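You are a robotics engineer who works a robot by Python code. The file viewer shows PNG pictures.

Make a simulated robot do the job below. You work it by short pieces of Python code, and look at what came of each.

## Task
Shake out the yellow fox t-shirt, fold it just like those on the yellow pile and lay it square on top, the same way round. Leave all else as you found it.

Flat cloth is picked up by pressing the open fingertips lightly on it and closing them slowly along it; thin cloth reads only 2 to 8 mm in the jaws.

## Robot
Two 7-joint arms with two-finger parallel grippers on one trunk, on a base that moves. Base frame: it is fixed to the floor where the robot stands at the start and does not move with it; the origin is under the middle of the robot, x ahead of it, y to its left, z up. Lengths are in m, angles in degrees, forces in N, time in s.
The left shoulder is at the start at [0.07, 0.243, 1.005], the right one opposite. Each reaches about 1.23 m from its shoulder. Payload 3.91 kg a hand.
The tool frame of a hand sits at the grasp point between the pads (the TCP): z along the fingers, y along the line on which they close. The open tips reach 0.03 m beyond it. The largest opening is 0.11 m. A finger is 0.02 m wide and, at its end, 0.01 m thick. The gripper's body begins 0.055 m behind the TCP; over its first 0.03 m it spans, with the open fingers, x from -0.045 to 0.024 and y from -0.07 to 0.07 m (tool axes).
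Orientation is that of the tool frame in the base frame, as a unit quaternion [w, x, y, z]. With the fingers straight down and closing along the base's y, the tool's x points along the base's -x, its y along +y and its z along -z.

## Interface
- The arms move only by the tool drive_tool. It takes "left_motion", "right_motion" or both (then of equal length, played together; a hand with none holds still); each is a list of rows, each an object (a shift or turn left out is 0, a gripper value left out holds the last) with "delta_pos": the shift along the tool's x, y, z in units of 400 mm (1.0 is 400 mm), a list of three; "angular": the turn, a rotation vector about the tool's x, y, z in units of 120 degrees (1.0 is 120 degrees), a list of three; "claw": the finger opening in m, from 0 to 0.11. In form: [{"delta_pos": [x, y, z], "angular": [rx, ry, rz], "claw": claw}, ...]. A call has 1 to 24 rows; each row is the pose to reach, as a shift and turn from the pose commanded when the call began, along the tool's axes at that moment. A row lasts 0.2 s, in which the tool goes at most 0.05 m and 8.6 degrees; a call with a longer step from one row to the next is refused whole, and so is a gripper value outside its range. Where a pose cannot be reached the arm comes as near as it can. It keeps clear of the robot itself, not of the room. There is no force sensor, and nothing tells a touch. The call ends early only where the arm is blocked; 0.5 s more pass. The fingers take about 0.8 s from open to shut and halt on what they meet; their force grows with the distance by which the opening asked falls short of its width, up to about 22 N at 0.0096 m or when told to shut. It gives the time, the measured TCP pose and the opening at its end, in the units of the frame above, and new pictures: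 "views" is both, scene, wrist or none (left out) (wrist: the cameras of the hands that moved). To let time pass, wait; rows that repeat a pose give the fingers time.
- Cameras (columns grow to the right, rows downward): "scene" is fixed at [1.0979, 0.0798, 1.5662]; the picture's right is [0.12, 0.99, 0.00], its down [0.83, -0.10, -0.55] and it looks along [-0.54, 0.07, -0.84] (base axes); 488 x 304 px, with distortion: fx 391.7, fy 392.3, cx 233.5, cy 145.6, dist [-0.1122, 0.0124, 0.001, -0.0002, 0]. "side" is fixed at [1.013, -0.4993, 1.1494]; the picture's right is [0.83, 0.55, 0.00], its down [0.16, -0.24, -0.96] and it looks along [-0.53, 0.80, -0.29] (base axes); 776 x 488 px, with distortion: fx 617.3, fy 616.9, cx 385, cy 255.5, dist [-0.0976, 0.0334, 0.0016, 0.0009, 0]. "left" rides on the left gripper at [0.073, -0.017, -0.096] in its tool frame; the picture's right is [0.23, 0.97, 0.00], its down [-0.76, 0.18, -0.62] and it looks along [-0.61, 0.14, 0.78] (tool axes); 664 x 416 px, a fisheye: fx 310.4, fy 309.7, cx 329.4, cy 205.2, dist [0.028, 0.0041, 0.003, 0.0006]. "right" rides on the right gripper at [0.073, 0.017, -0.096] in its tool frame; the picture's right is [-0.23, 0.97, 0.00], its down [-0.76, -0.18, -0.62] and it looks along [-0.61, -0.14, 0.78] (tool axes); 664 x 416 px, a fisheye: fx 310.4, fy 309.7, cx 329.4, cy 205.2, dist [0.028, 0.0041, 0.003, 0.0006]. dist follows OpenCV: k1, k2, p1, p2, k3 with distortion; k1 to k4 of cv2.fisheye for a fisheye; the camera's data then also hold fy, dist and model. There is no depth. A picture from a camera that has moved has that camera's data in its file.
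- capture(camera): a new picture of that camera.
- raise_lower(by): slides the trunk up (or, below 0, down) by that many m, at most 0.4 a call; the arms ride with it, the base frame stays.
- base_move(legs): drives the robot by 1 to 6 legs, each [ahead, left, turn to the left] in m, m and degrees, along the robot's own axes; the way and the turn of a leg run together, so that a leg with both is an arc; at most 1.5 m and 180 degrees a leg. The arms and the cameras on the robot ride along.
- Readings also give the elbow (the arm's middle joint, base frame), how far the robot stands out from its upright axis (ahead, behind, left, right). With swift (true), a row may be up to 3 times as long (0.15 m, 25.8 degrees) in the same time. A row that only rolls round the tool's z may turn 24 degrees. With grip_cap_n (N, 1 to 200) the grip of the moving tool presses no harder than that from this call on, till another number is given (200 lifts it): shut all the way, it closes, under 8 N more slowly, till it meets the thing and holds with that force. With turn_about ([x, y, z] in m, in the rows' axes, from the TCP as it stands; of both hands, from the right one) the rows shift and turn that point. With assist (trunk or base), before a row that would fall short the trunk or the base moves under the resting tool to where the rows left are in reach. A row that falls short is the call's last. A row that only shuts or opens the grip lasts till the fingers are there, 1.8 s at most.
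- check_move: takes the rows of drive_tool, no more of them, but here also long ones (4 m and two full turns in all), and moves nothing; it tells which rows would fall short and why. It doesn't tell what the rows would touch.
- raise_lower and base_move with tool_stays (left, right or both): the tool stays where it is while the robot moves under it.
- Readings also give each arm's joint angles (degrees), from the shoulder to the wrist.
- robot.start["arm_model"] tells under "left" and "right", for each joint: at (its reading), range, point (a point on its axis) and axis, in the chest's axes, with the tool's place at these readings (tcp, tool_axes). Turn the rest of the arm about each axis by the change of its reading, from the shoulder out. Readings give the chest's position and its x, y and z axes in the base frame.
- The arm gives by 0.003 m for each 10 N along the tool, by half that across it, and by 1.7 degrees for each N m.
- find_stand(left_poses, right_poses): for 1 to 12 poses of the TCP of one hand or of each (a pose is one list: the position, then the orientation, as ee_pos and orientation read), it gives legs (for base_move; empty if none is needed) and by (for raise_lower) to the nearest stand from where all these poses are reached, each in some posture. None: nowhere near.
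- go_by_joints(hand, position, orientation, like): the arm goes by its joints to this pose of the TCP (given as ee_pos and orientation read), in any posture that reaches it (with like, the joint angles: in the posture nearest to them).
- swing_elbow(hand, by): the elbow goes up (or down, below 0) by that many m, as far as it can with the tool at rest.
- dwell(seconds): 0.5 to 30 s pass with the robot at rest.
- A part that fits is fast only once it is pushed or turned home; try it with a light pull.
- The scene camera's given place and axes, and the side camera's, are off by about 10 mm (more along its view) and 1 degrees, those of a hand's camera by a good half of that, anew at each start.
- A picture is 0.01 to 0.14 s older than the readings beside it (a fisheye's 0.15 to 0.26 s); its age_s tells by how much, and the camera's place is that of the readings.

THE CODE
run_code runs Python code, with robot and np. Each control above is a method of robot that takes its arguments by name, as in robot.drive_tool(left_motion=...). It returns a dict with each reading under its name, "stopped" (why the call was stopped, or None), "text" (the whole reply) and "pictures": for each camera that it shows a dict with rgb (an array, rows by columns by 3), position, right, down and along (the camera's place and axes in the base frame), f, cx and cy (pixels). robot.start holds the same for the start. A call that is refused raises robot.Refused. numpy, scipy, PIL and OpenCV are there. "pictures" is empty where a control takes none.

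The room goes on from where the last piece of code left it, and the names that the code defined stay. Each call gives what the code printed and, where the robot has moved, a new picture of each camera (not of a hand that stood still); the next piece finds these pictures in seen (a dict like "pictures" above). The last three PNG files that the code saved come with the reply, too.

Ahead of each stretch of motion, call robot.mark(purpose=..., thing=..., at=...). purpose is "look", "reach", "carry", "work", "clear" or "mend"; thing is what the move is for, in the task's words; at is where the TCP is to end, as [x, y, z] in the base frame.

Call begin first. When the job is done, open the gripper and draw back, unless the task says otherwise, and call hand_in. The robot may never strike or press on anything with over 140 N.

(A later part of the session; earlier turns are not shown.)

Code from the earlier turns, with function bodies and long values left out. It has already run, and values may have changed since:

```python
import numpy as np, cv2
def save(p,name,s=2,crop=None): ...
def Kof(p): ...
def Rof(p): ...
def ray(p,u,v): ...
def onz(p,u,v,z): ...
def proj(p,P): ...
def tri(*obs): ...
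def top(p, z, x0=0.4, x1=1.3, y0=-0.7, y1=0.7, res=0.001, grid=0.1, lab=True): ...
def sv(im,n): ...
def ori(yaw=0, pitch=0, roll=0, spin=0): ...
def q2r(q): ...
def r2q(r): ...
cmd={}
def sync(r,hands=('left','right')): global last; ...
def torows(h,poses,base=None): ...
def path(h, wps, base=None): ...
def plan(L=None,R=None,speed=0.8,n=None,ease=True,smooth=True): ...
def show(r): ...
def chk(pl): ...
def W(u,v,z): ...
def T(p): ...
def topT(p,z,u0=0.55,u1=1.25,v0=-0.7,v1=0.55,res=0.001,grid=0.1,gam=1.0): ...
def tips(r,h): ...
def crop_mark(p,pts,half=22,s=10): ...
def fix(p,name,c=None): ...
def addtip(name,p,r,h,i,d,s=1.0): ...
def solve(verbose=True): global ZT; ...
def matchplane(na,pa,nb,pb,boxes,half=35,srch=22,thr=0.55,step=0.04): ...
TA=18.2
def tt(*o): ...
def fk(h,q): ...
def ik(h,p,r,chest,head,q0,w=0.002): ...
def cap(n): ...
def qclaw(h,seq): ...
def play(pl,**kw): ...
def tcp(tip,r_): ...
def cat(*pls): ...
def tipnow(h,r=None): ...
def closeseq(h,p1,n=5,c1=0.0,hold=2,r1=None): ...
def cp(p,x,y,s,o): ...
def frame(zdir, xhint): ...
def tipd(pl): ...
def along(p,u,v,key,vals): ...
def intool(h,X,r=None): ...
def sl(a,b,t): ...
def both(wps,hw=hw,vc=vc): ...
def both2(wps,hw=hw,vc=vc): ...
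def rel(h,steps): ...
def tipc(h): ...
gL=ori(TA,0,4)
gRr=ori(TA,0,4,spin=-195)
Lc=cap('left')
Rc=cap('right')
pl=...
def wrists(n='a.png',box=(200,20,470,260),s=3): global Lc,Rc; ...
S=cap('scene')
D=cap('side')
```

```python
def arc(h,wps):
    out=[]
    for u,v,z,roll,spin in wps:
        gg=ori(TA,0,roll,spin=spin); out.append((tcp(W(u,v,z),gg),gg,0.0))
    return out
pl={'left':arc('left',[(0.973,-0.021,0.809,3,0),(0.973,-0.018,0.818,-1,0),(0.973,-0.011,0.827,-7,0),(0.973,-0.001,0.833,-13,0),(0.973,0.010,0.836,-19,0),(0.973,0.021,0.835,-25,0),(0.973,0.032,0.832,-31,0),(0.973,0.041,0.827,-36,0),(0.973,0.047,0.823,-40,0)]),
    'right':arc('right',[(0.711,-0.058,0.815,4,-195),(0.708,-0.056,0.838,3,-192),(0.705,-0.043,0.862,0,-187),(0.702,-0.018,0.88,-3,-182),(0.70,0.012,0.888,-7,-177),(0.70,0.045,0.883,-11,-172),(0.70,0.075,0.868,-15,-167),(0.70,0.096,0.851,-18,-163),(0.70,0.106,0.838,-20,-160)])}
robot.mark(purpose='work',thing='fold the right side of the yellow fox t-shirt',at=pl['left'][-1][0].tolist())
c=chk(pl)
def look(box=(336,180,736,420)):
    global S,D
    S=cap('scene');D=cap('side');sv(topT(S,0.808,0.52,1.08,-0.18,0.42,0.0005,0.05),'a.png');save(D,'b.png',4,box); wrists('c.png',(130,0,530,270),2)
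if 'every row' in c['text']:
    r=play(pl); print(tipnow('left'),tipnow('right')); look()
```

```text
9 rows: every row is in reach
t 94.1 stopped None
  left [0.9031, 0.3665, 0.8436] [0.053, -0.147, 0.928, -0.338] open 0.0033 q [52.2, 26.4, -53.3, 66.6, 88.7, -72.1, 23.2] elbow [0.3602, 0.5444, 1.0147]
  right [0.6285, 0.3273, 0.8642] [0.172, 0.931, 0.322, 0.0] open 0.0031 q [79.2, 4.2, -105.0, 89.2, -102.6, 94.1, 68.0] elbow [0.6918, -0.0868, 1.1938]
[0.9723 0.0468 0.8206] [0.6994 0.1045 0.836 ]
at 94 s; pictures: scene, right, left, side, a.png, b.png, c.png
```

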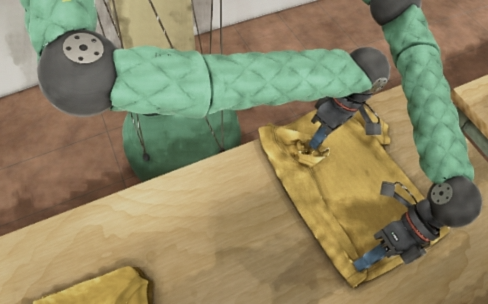

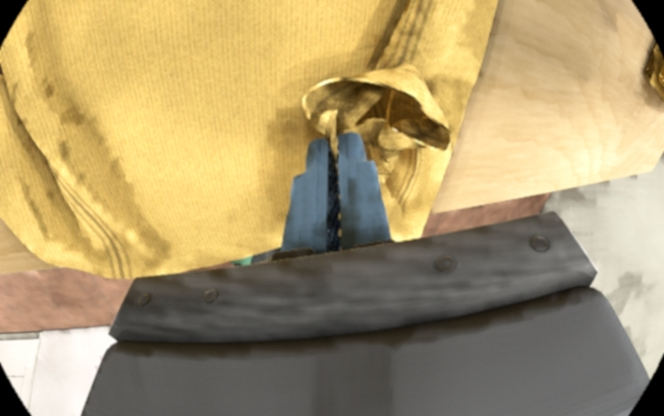

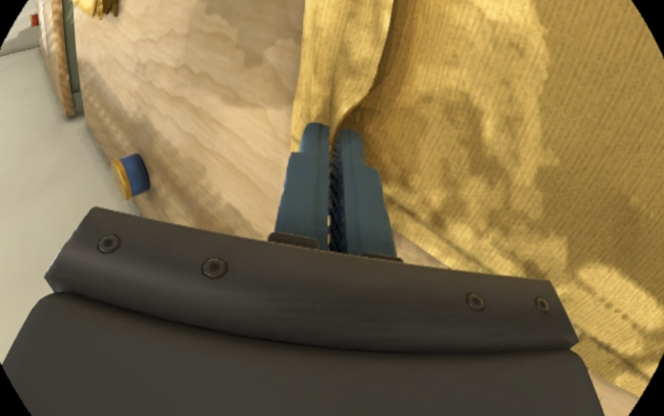

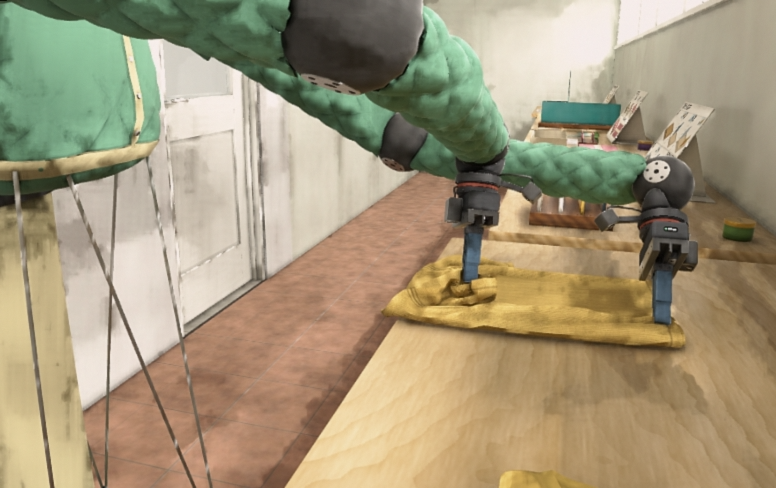

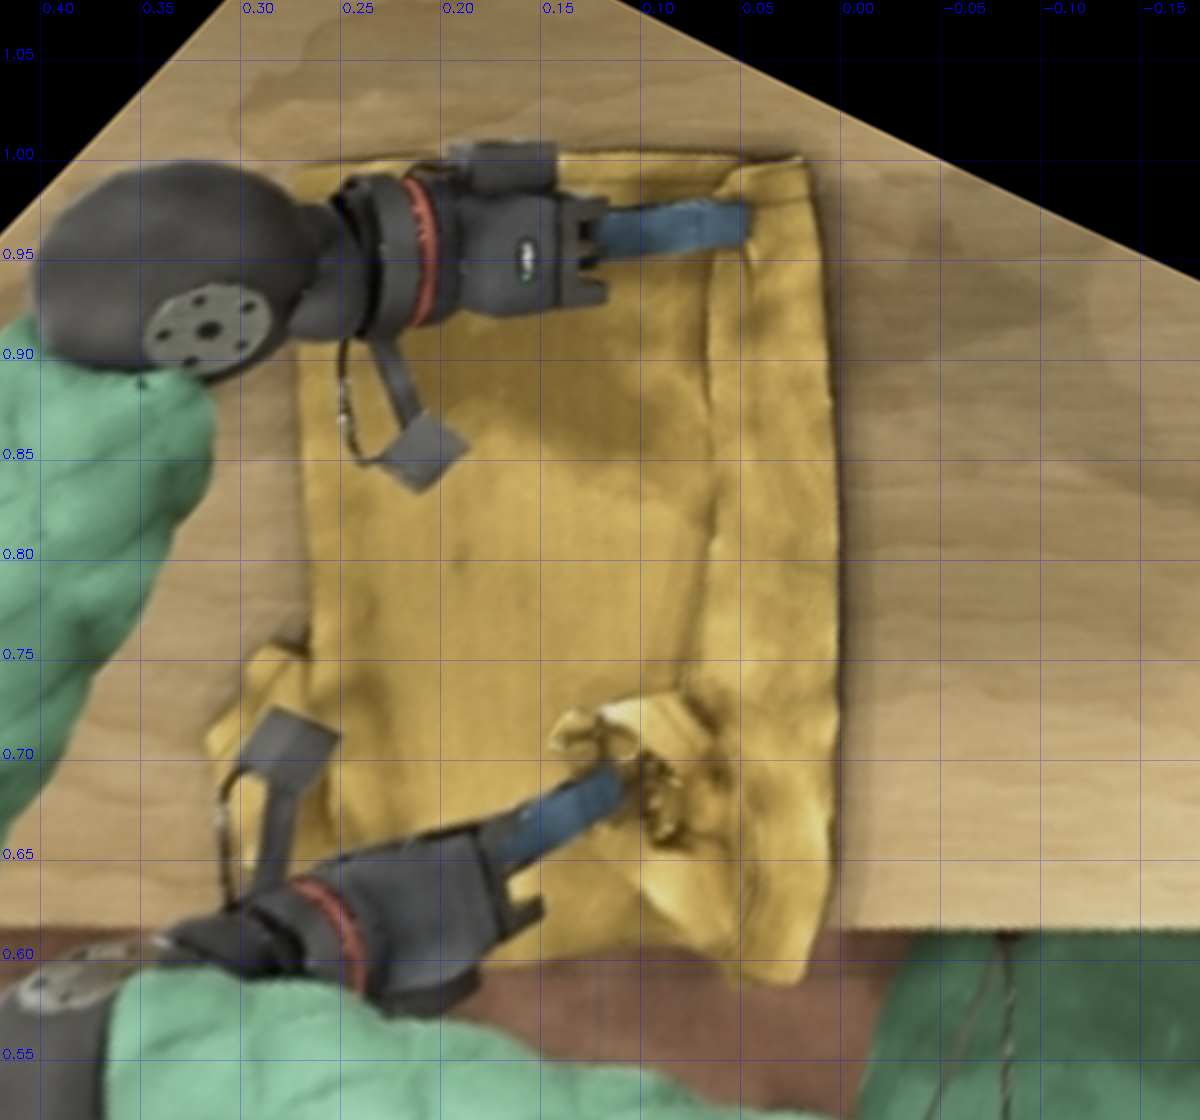

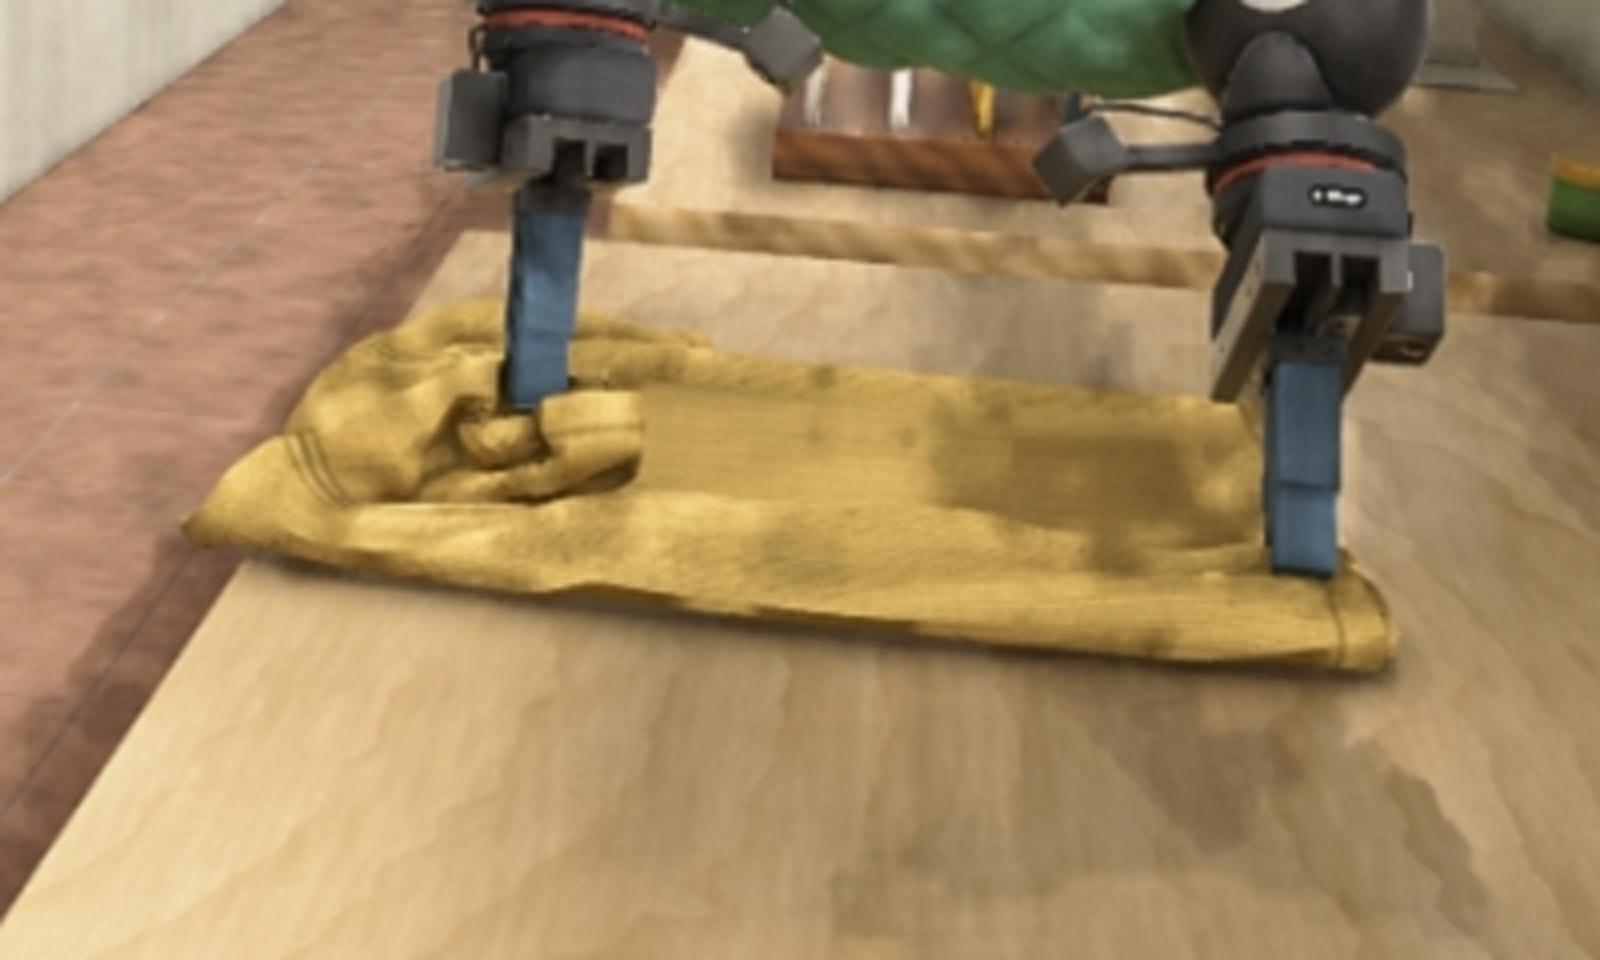

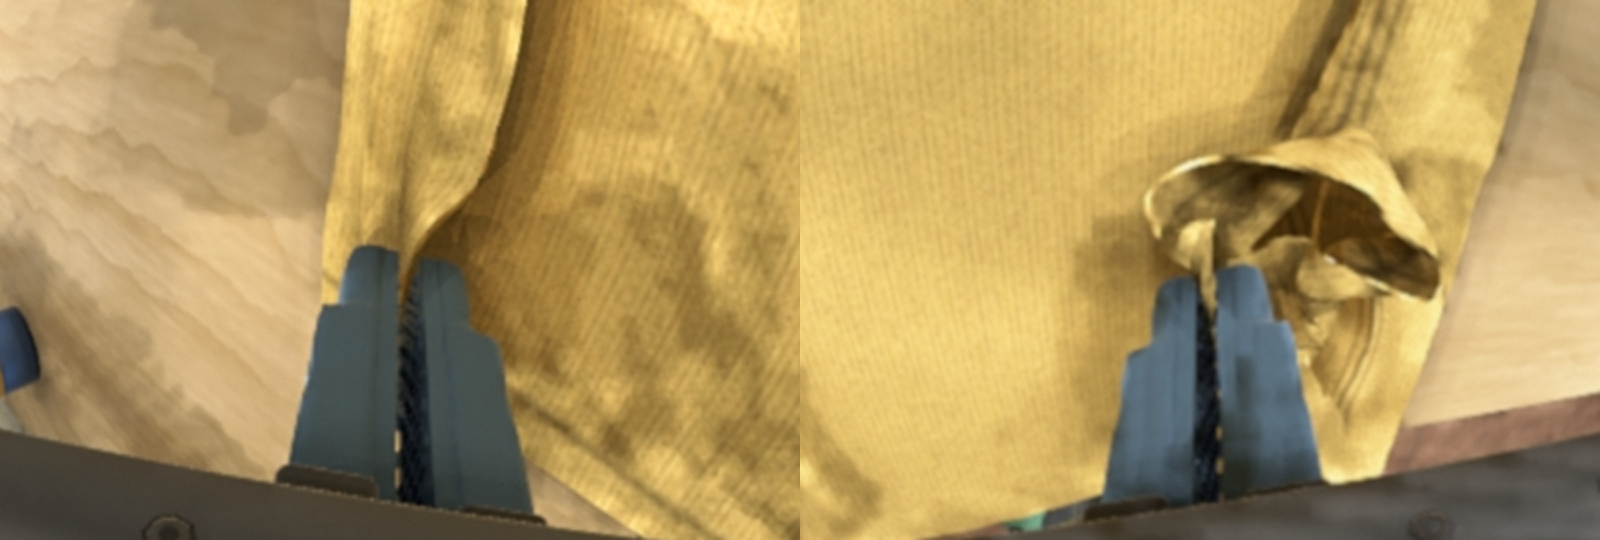

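```python
save(Rc,'a.png',6,(280,30,490,250));save(S,'b.png',10,(250,105,360,205));save(D,'c.png',9,(375,240,525,340))
```

```text
at 94 s; pictures: a.png, b.png, c.png
```

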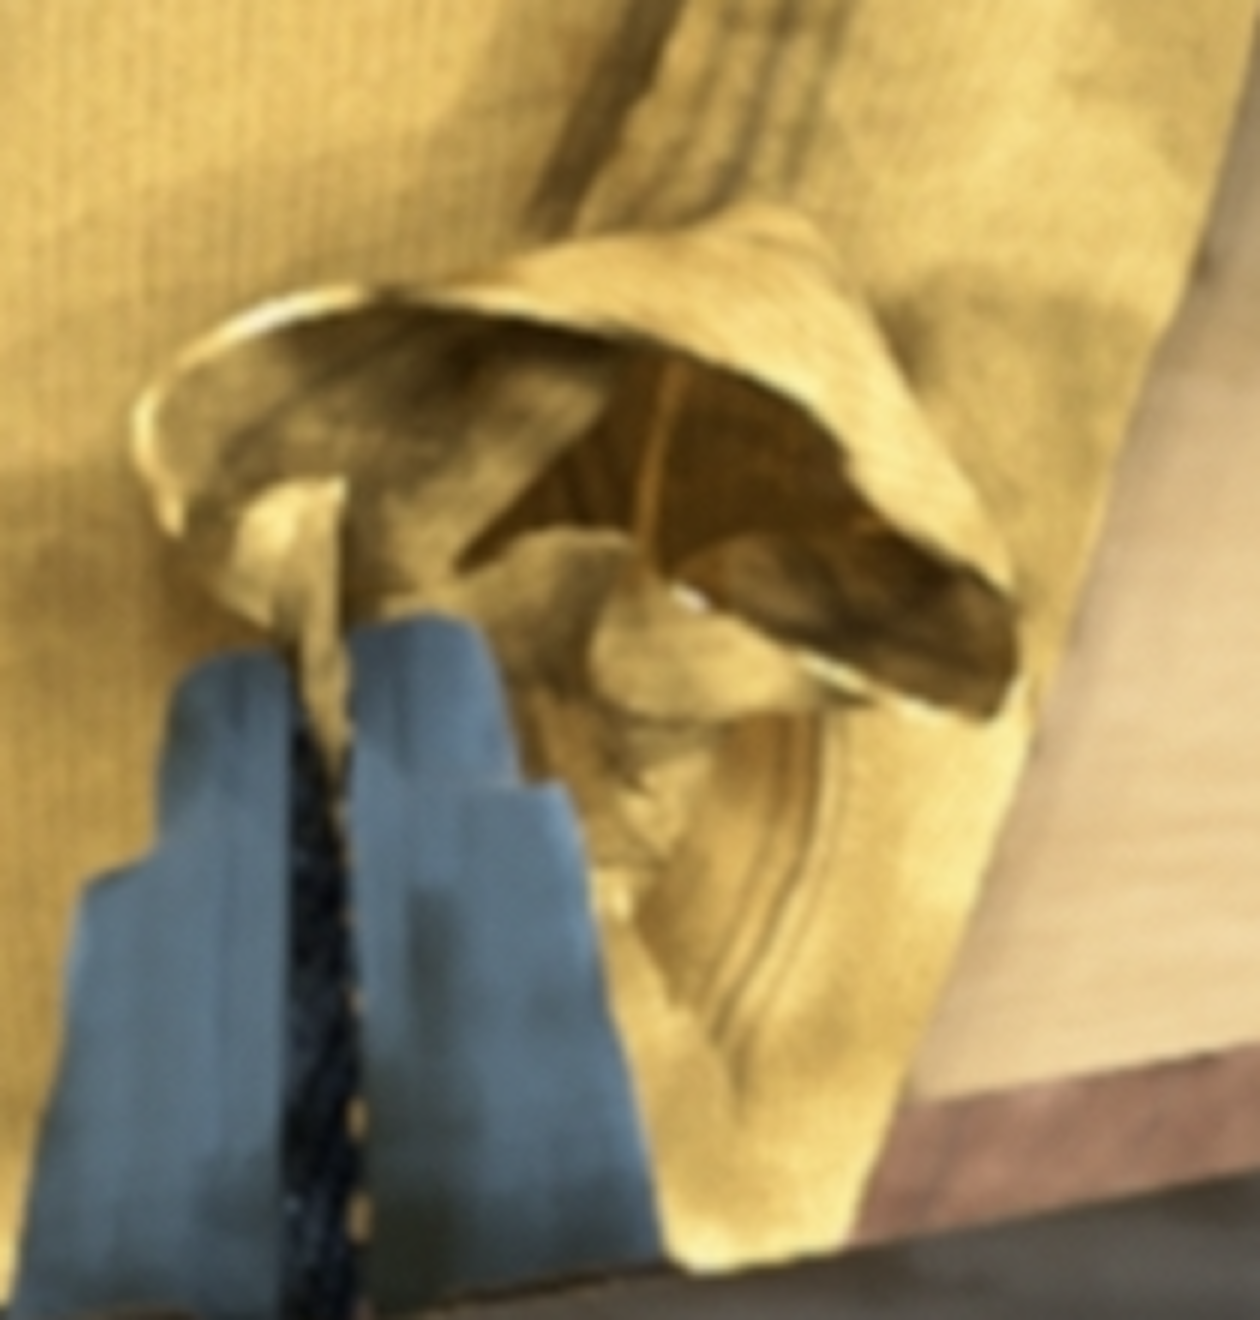

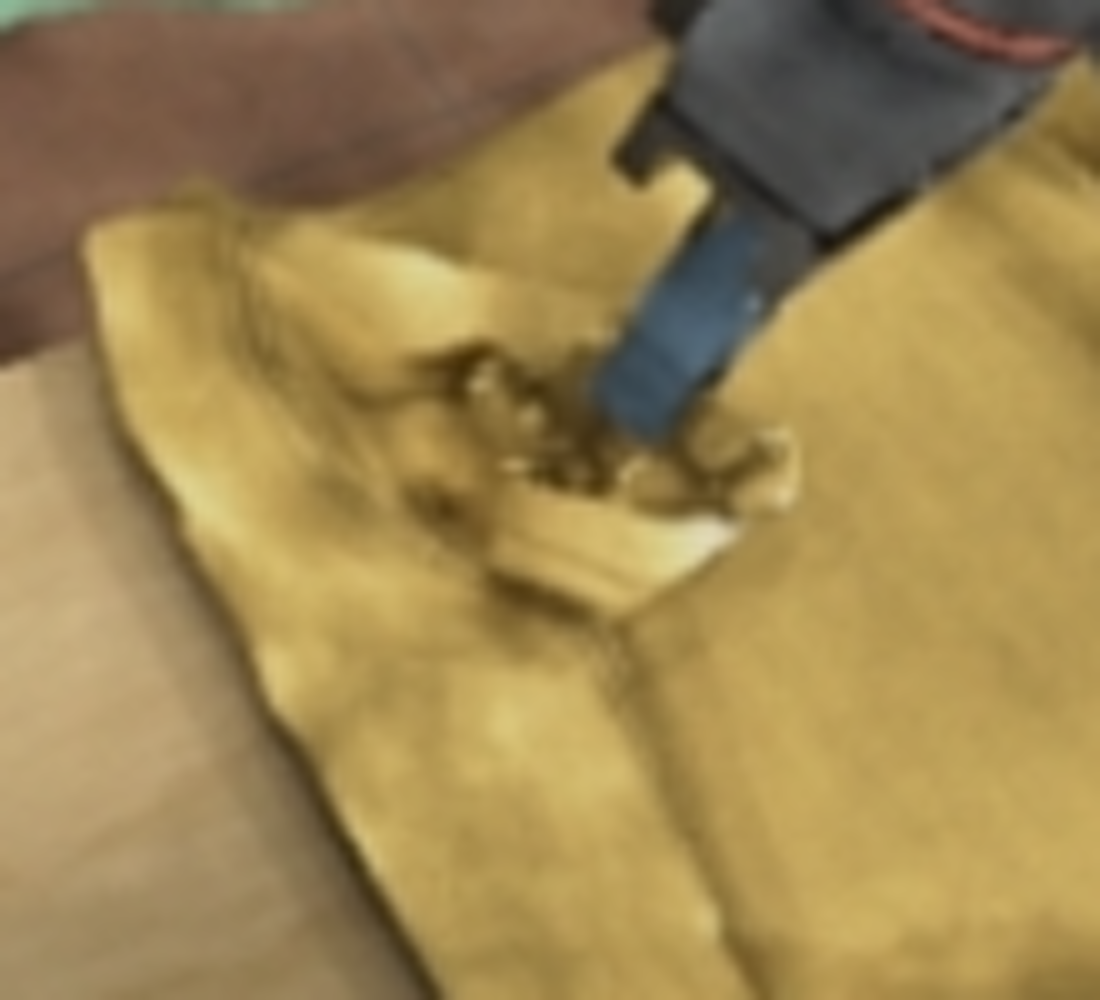

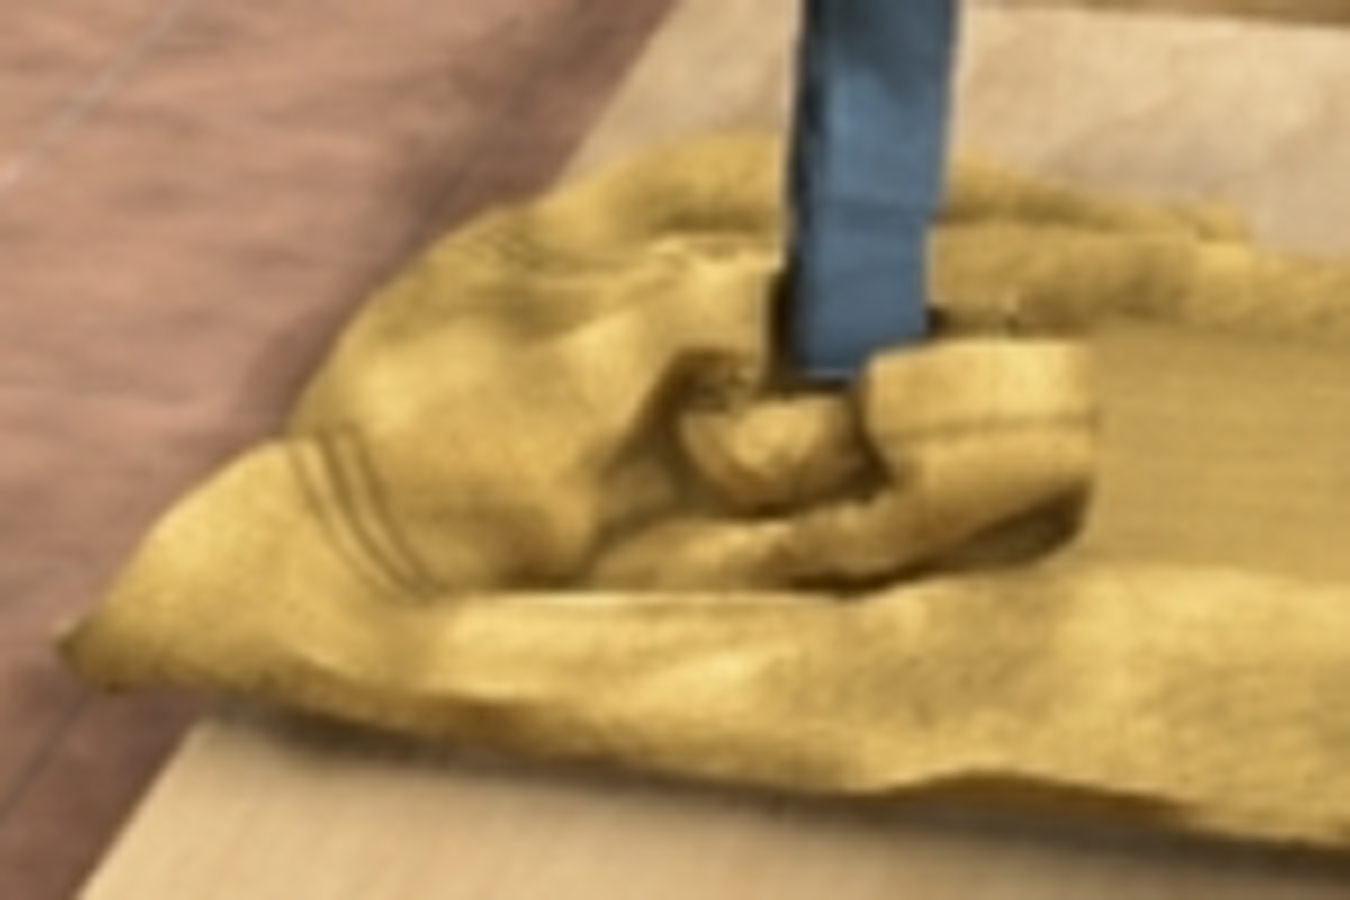

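```python
pl={'left':arc('left',[(0.974,0.047,0.821,-41,0),(0.975,0.047,0.819,-42,0),(0.976,0.047,0.818,-43,0)]),
    'right':arc('right',[(0.698,0.113,0.835,-24,-161),(0.695,0.122,0.831,-29,-162),(0.694,0.127,0.828,-33,-163)])}
r=play(pl); print(tipnow('left'),tipnow('right')); look()
```

```text
t 96.0 stopped None
  left [0.9051, 0.3684, 0.838] [0.058, -0.147, 0.918, -0.363] open 0.0033 q [51.4, 25.7, -51.8, 64.8, 90.7, -71.6, 20.6] elbow [0.3587, 0.539, 1.0107]
  right [0.6144, 0.3518, 0.8537] [0.283, 0.914, 0.291, 0.002] open 0.0031 q [80.5, -4.3, -110.5, 80.9, -98.4, 101.7, 71.2] elbow [0.6664, -0.0141, 1.2025]
[0.9749 0.0468 0.8161] [0.6935 0.126  0.8285]
at 96 s; pictures: scene, right, left, side, a.png, b.png, c.png
```

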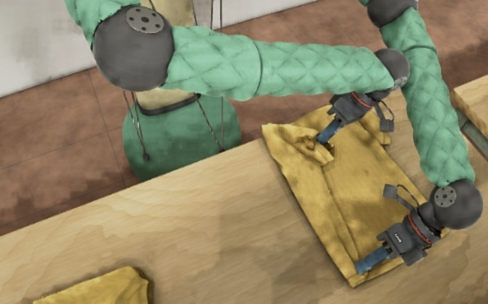

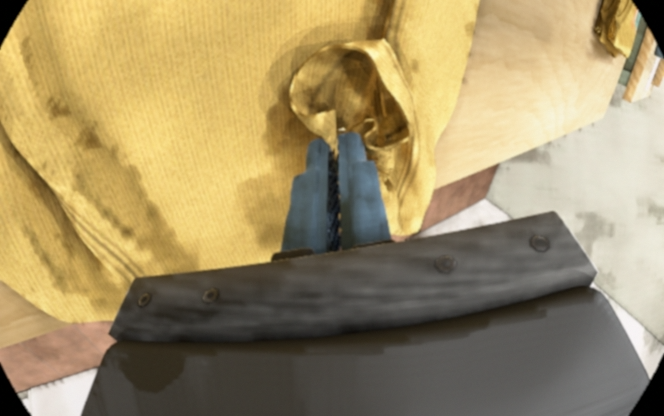

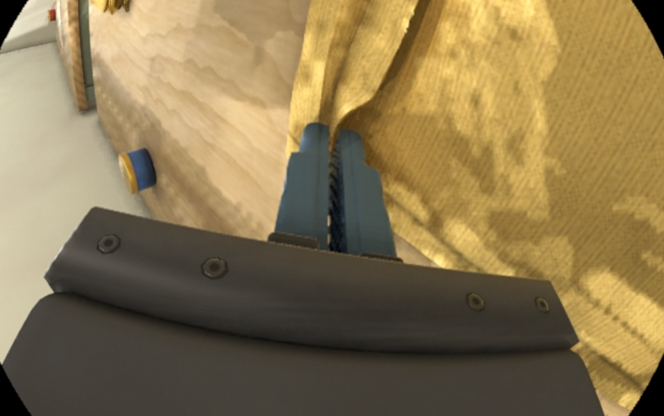

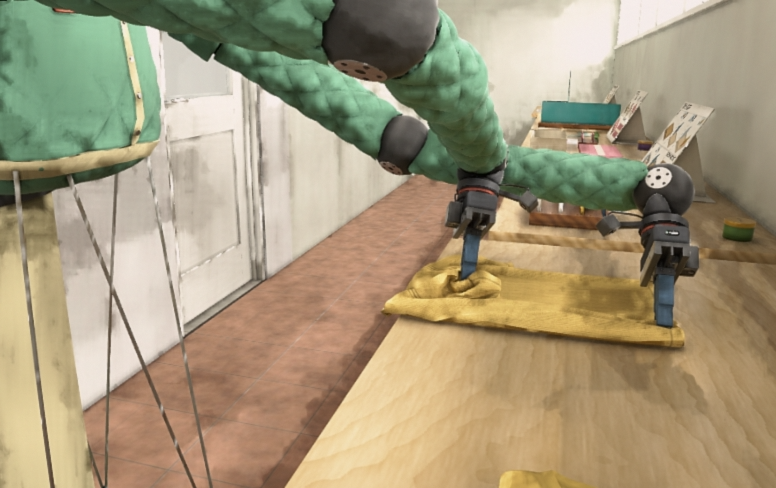

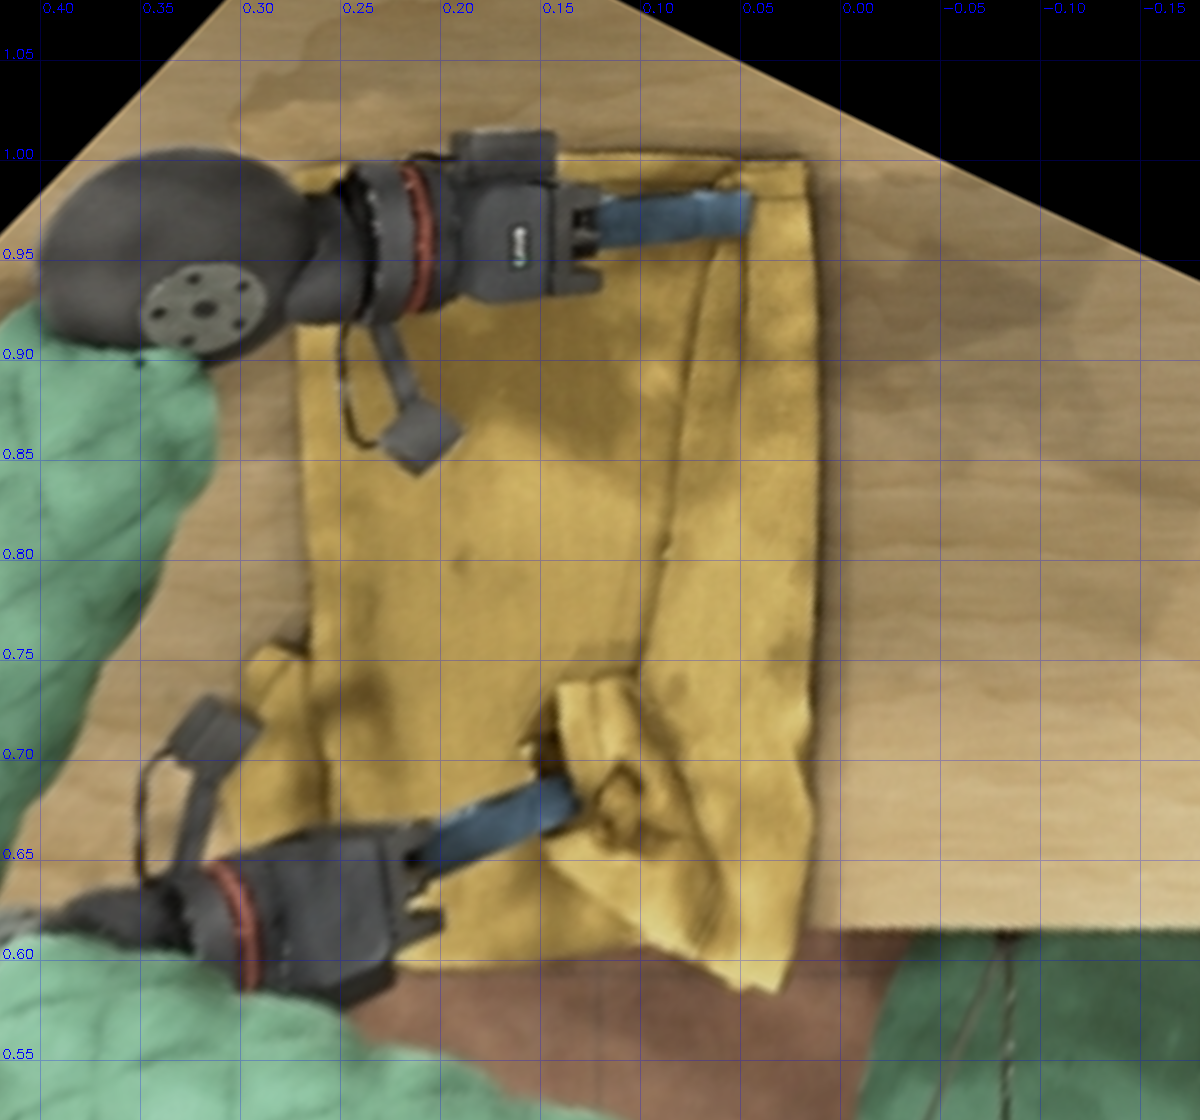

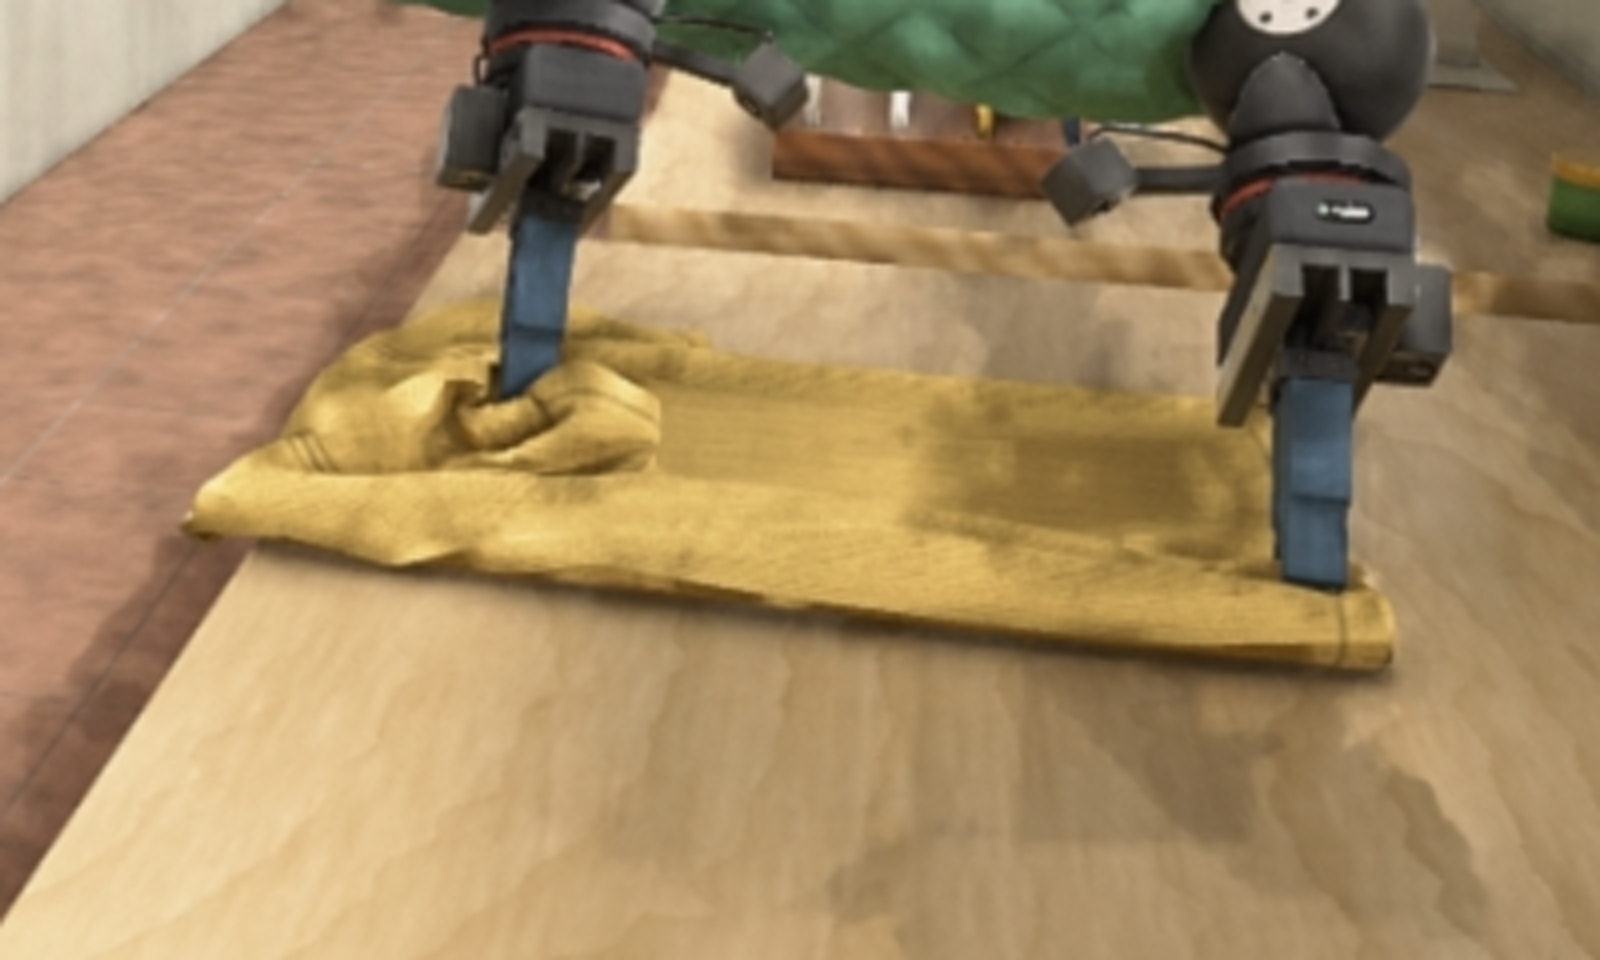

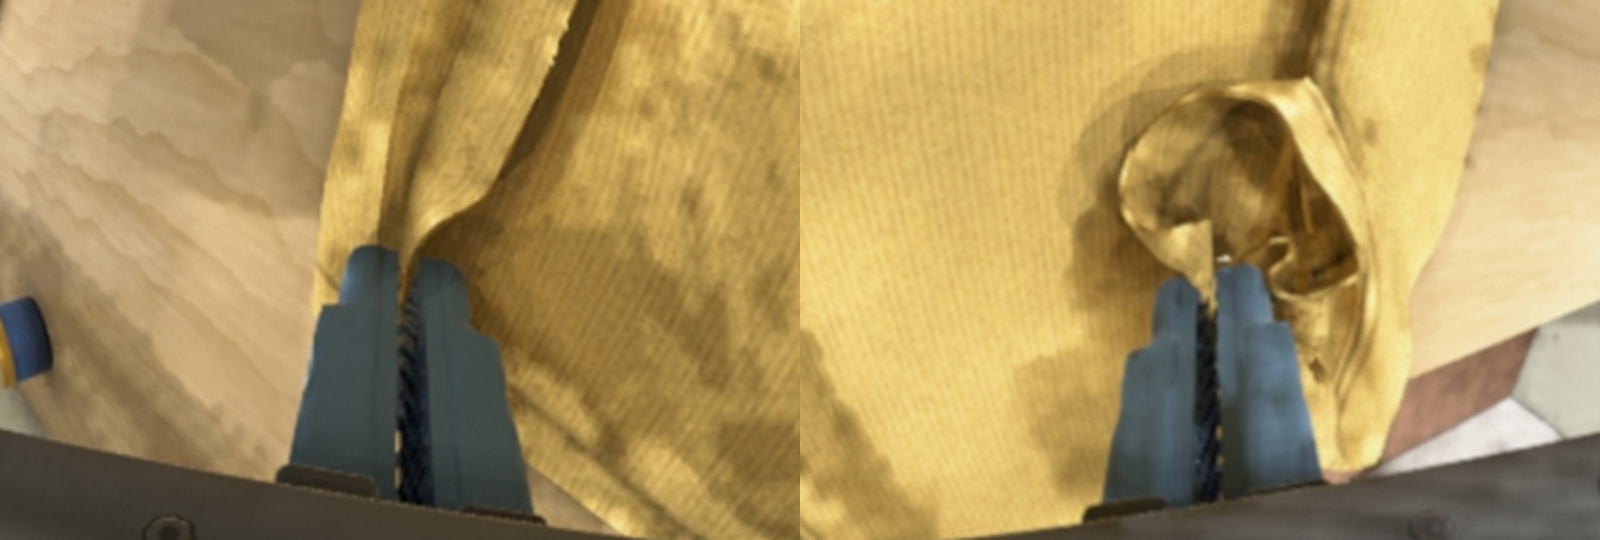

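```python
def steps(h,st_,roll0=None):
    t0=tipc(h); out=[]
    for du,dv,dz,gg,c_ in st_:
        gg=gg or cmd[h]['r']; out.append((tcp(W(*(t0+[du,dv,dz])),gg),gg,c_))
    return out
pl={'left':steps('left',[(0,0,0.004,None,0.014),(0,0.002,0.009,None,0.026),(0,0.012,0.012,None,0.032),(0,0.032,0.02,ori(TA,0,-38),0.036),(0,0.062,0.04,ori(TA,0,-31),0.04),(0,0.10,0.062,ori(TA,0,-23),0.04),(0,0.13,0.075,ori(TA,0,-16),0.04)]),
    'right':steps('right',[(0,-0.002,0.002,None,0.014),(0,-0.002,0.005,None,0.026),(0,0.006,0.010,None,0.032),(0,0.022,0.02,ori(TA,0,-27,spin=-163),0.036),(0,0.045,0.04,ori(TA,0,-20,spin=-163),0.04),(0,0.065,0.06,ori(TA,0,-13,spin=-163),0.04),(0,0.08,0.075,ori(TA,0,-6,spin=-163),0.04)])}
robot.mark(purpose='clear',thing='yellow fox t-shirt',at=pl['left'][-1][0].tolist())
c=chk(pl)
if 'every row' in c['text']:
    r=play(pl); print(tipnow('left'),tipnow('right')); look()
```

```text
7 rows: every row is in reach
t 98.6 stopped None
  left [0.869, 0.4821, 0.9214] [0.023, -0.157, 0.978, -0.138] open 0.0406 q [61.4, 34.5, -60.9, 72.8, 77.5, -84.8, 31.5] elbow [0.3468, 0.6074, 1.0989]
  right [0.5962, 0.4149, 0.9334] [0.05, 0.952, 0.303, 0.0] open 0.0398 q [83.7, 0.5, -101.6, 88.5, -96.8, 83.8, 72.0] elbow [0.6889, -0.0524, 1.2401]
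  off right [ 0.0026 -0.0015  0.0006] 0.3
[0.9762 0.1783 0.8926] [0.6959 0.2049 0.9035]
at 99 s; pictures: scene, right, left, side, a.png, b.png, c.png
```

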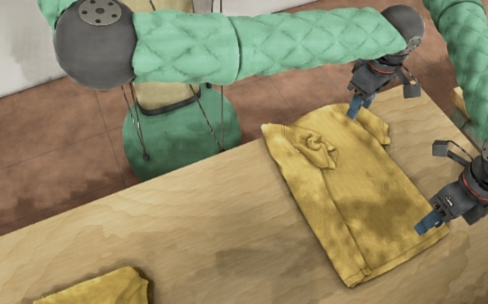

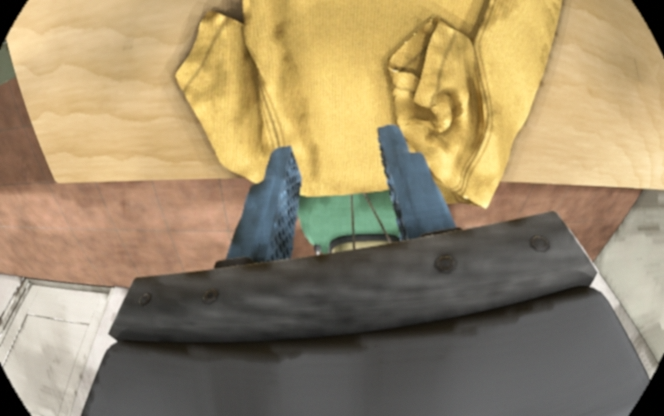

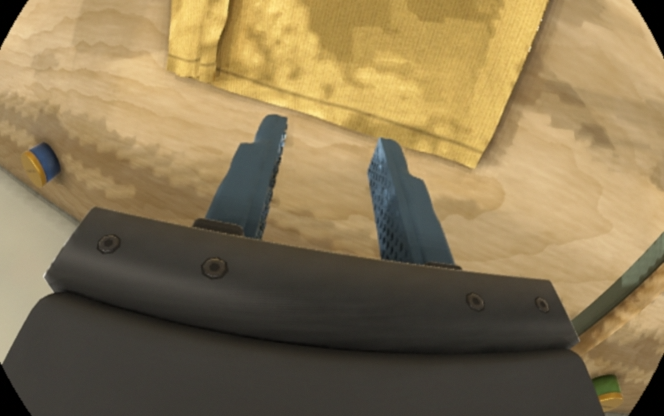

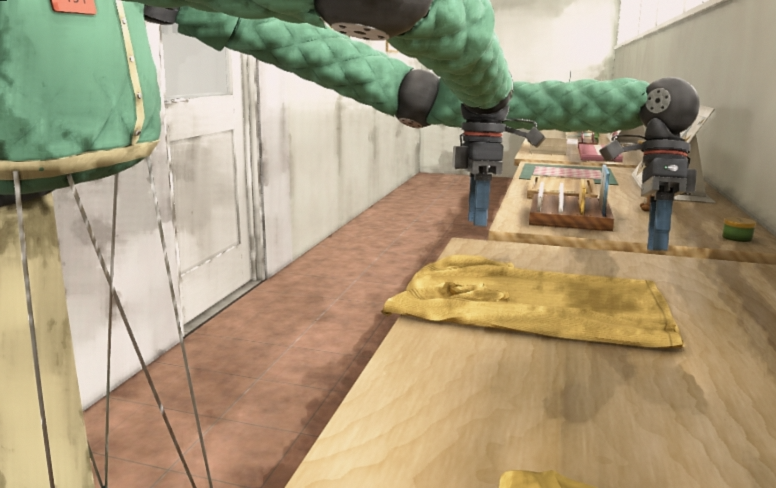

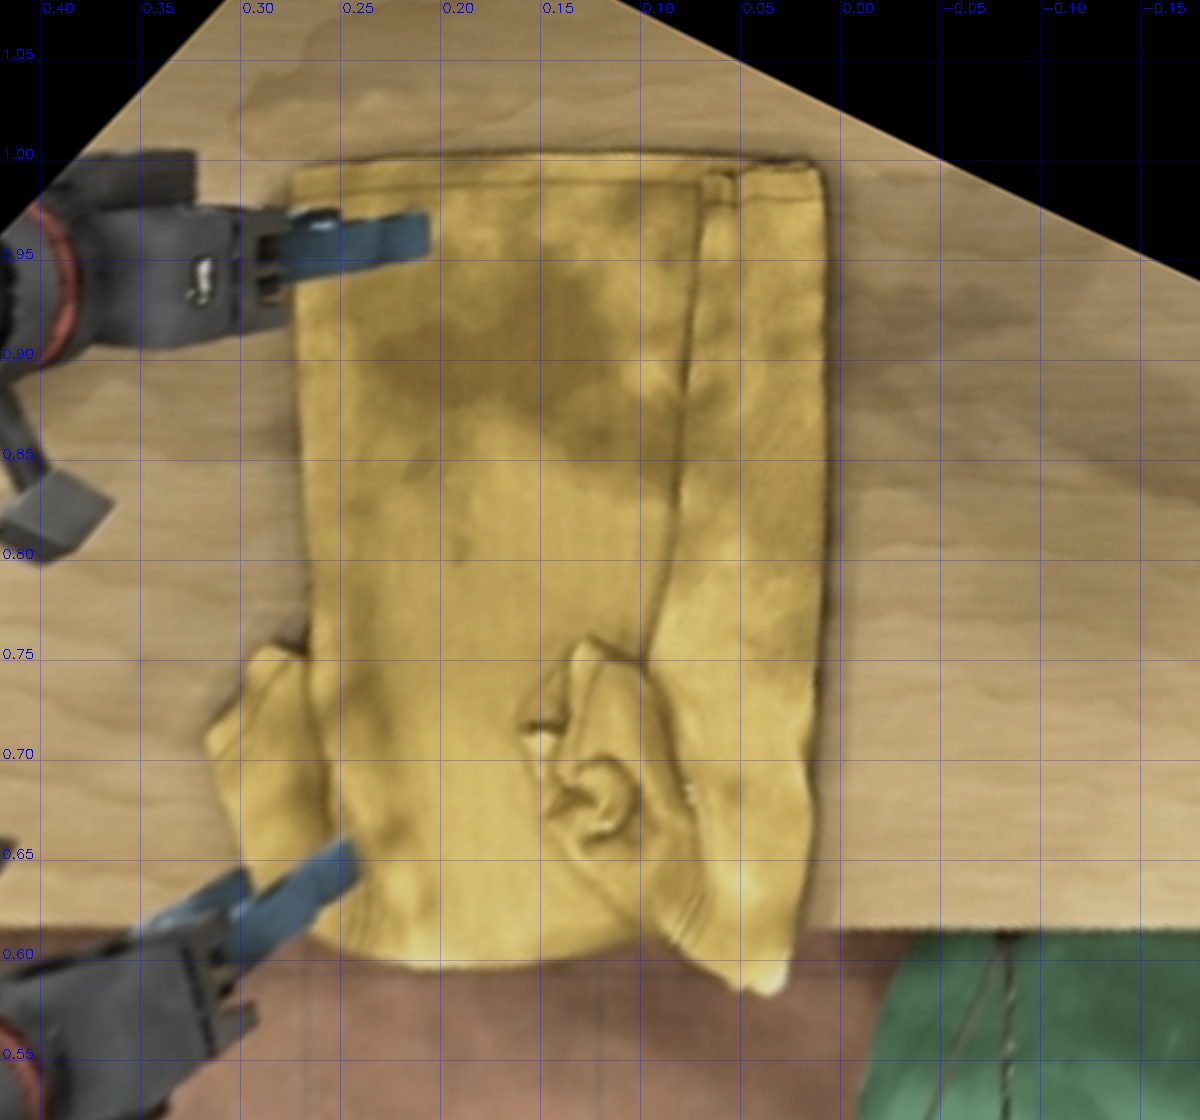

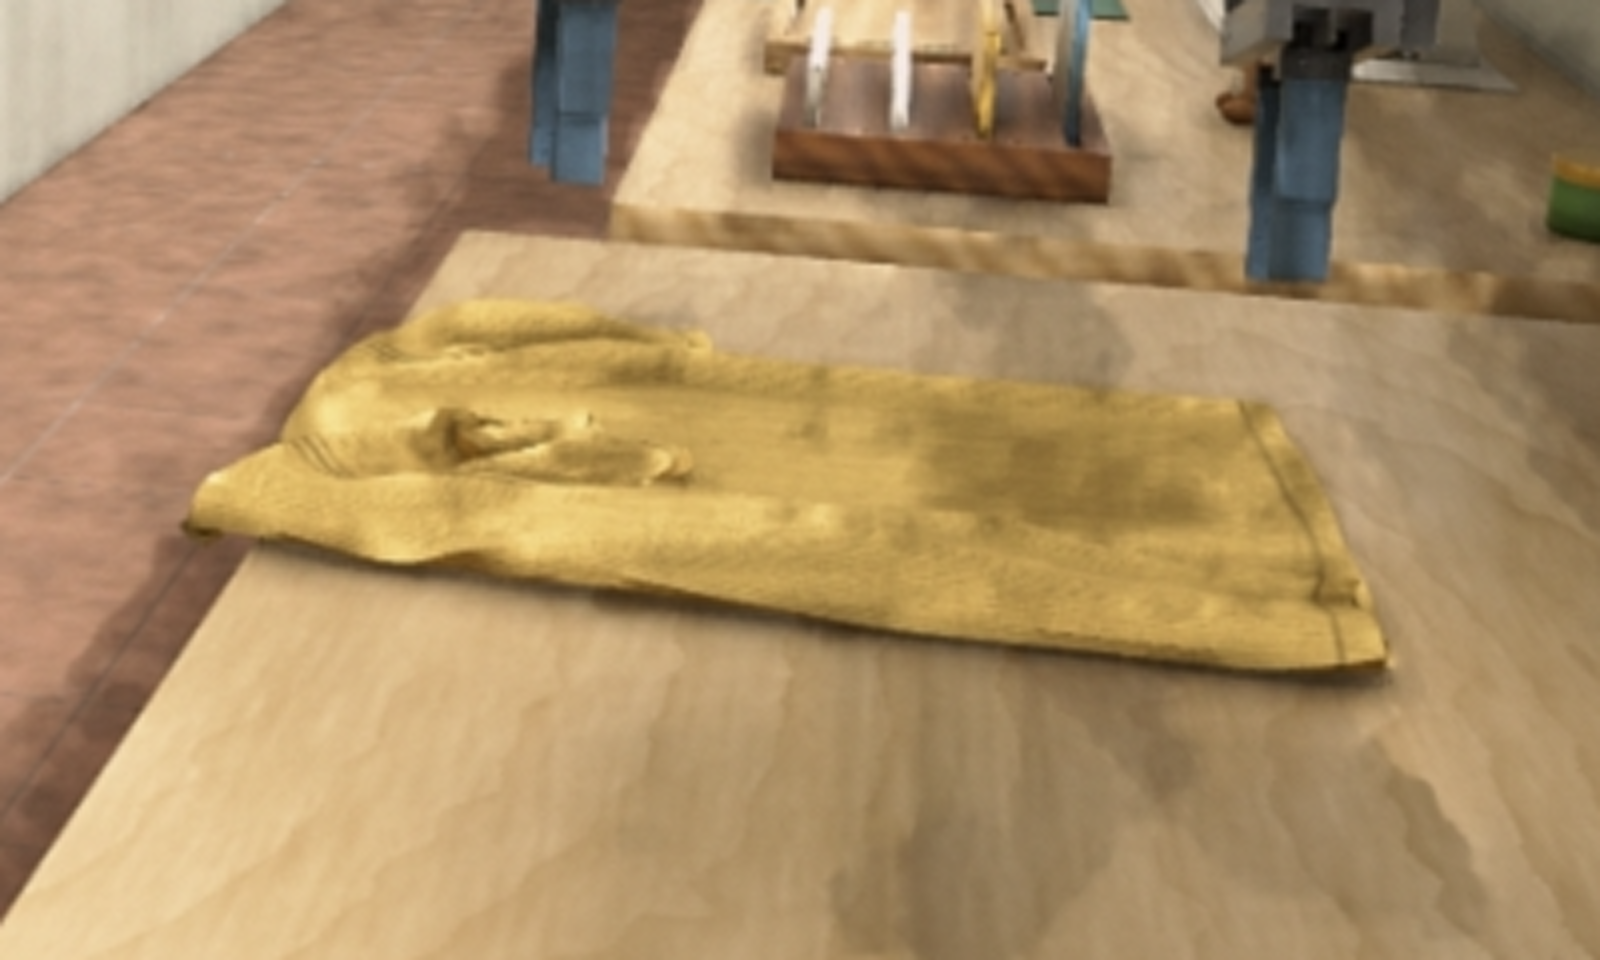

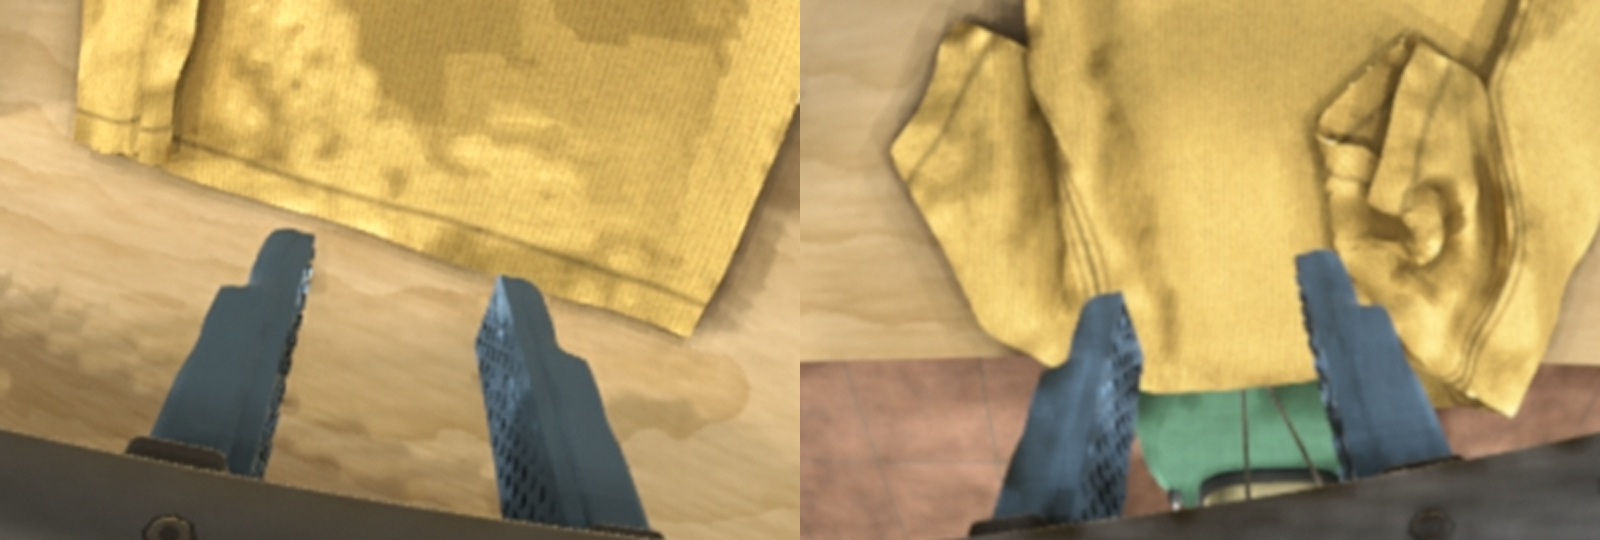

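```python
save(Rc,'a.png',7,(370,0,530,215));sv(topT(Rc,0.81,0.56,0.8,-0.02,0.36,0.0003,0.02),'b.png')
for n,a,b in (('L cuff top',(175,75),(391,125)),('L cuff low',(216,11),(388,144)),('R cuff low',(435,19),(335,167))):
    print(n,tt((Rc,*a),(S,*b)))
```

```text
L cuff top (array([0.719, 0.311, 0.823]), [0.004, 0.004])
L cuff low (array([0.757, 0.282, 0.808]), [0.0015, 0.0015])
R cuff low (array([0.76 , 0.13 , 0.811]), [0.0001, 0.0001])
at 99 s; pictures: a.png, b.png
```

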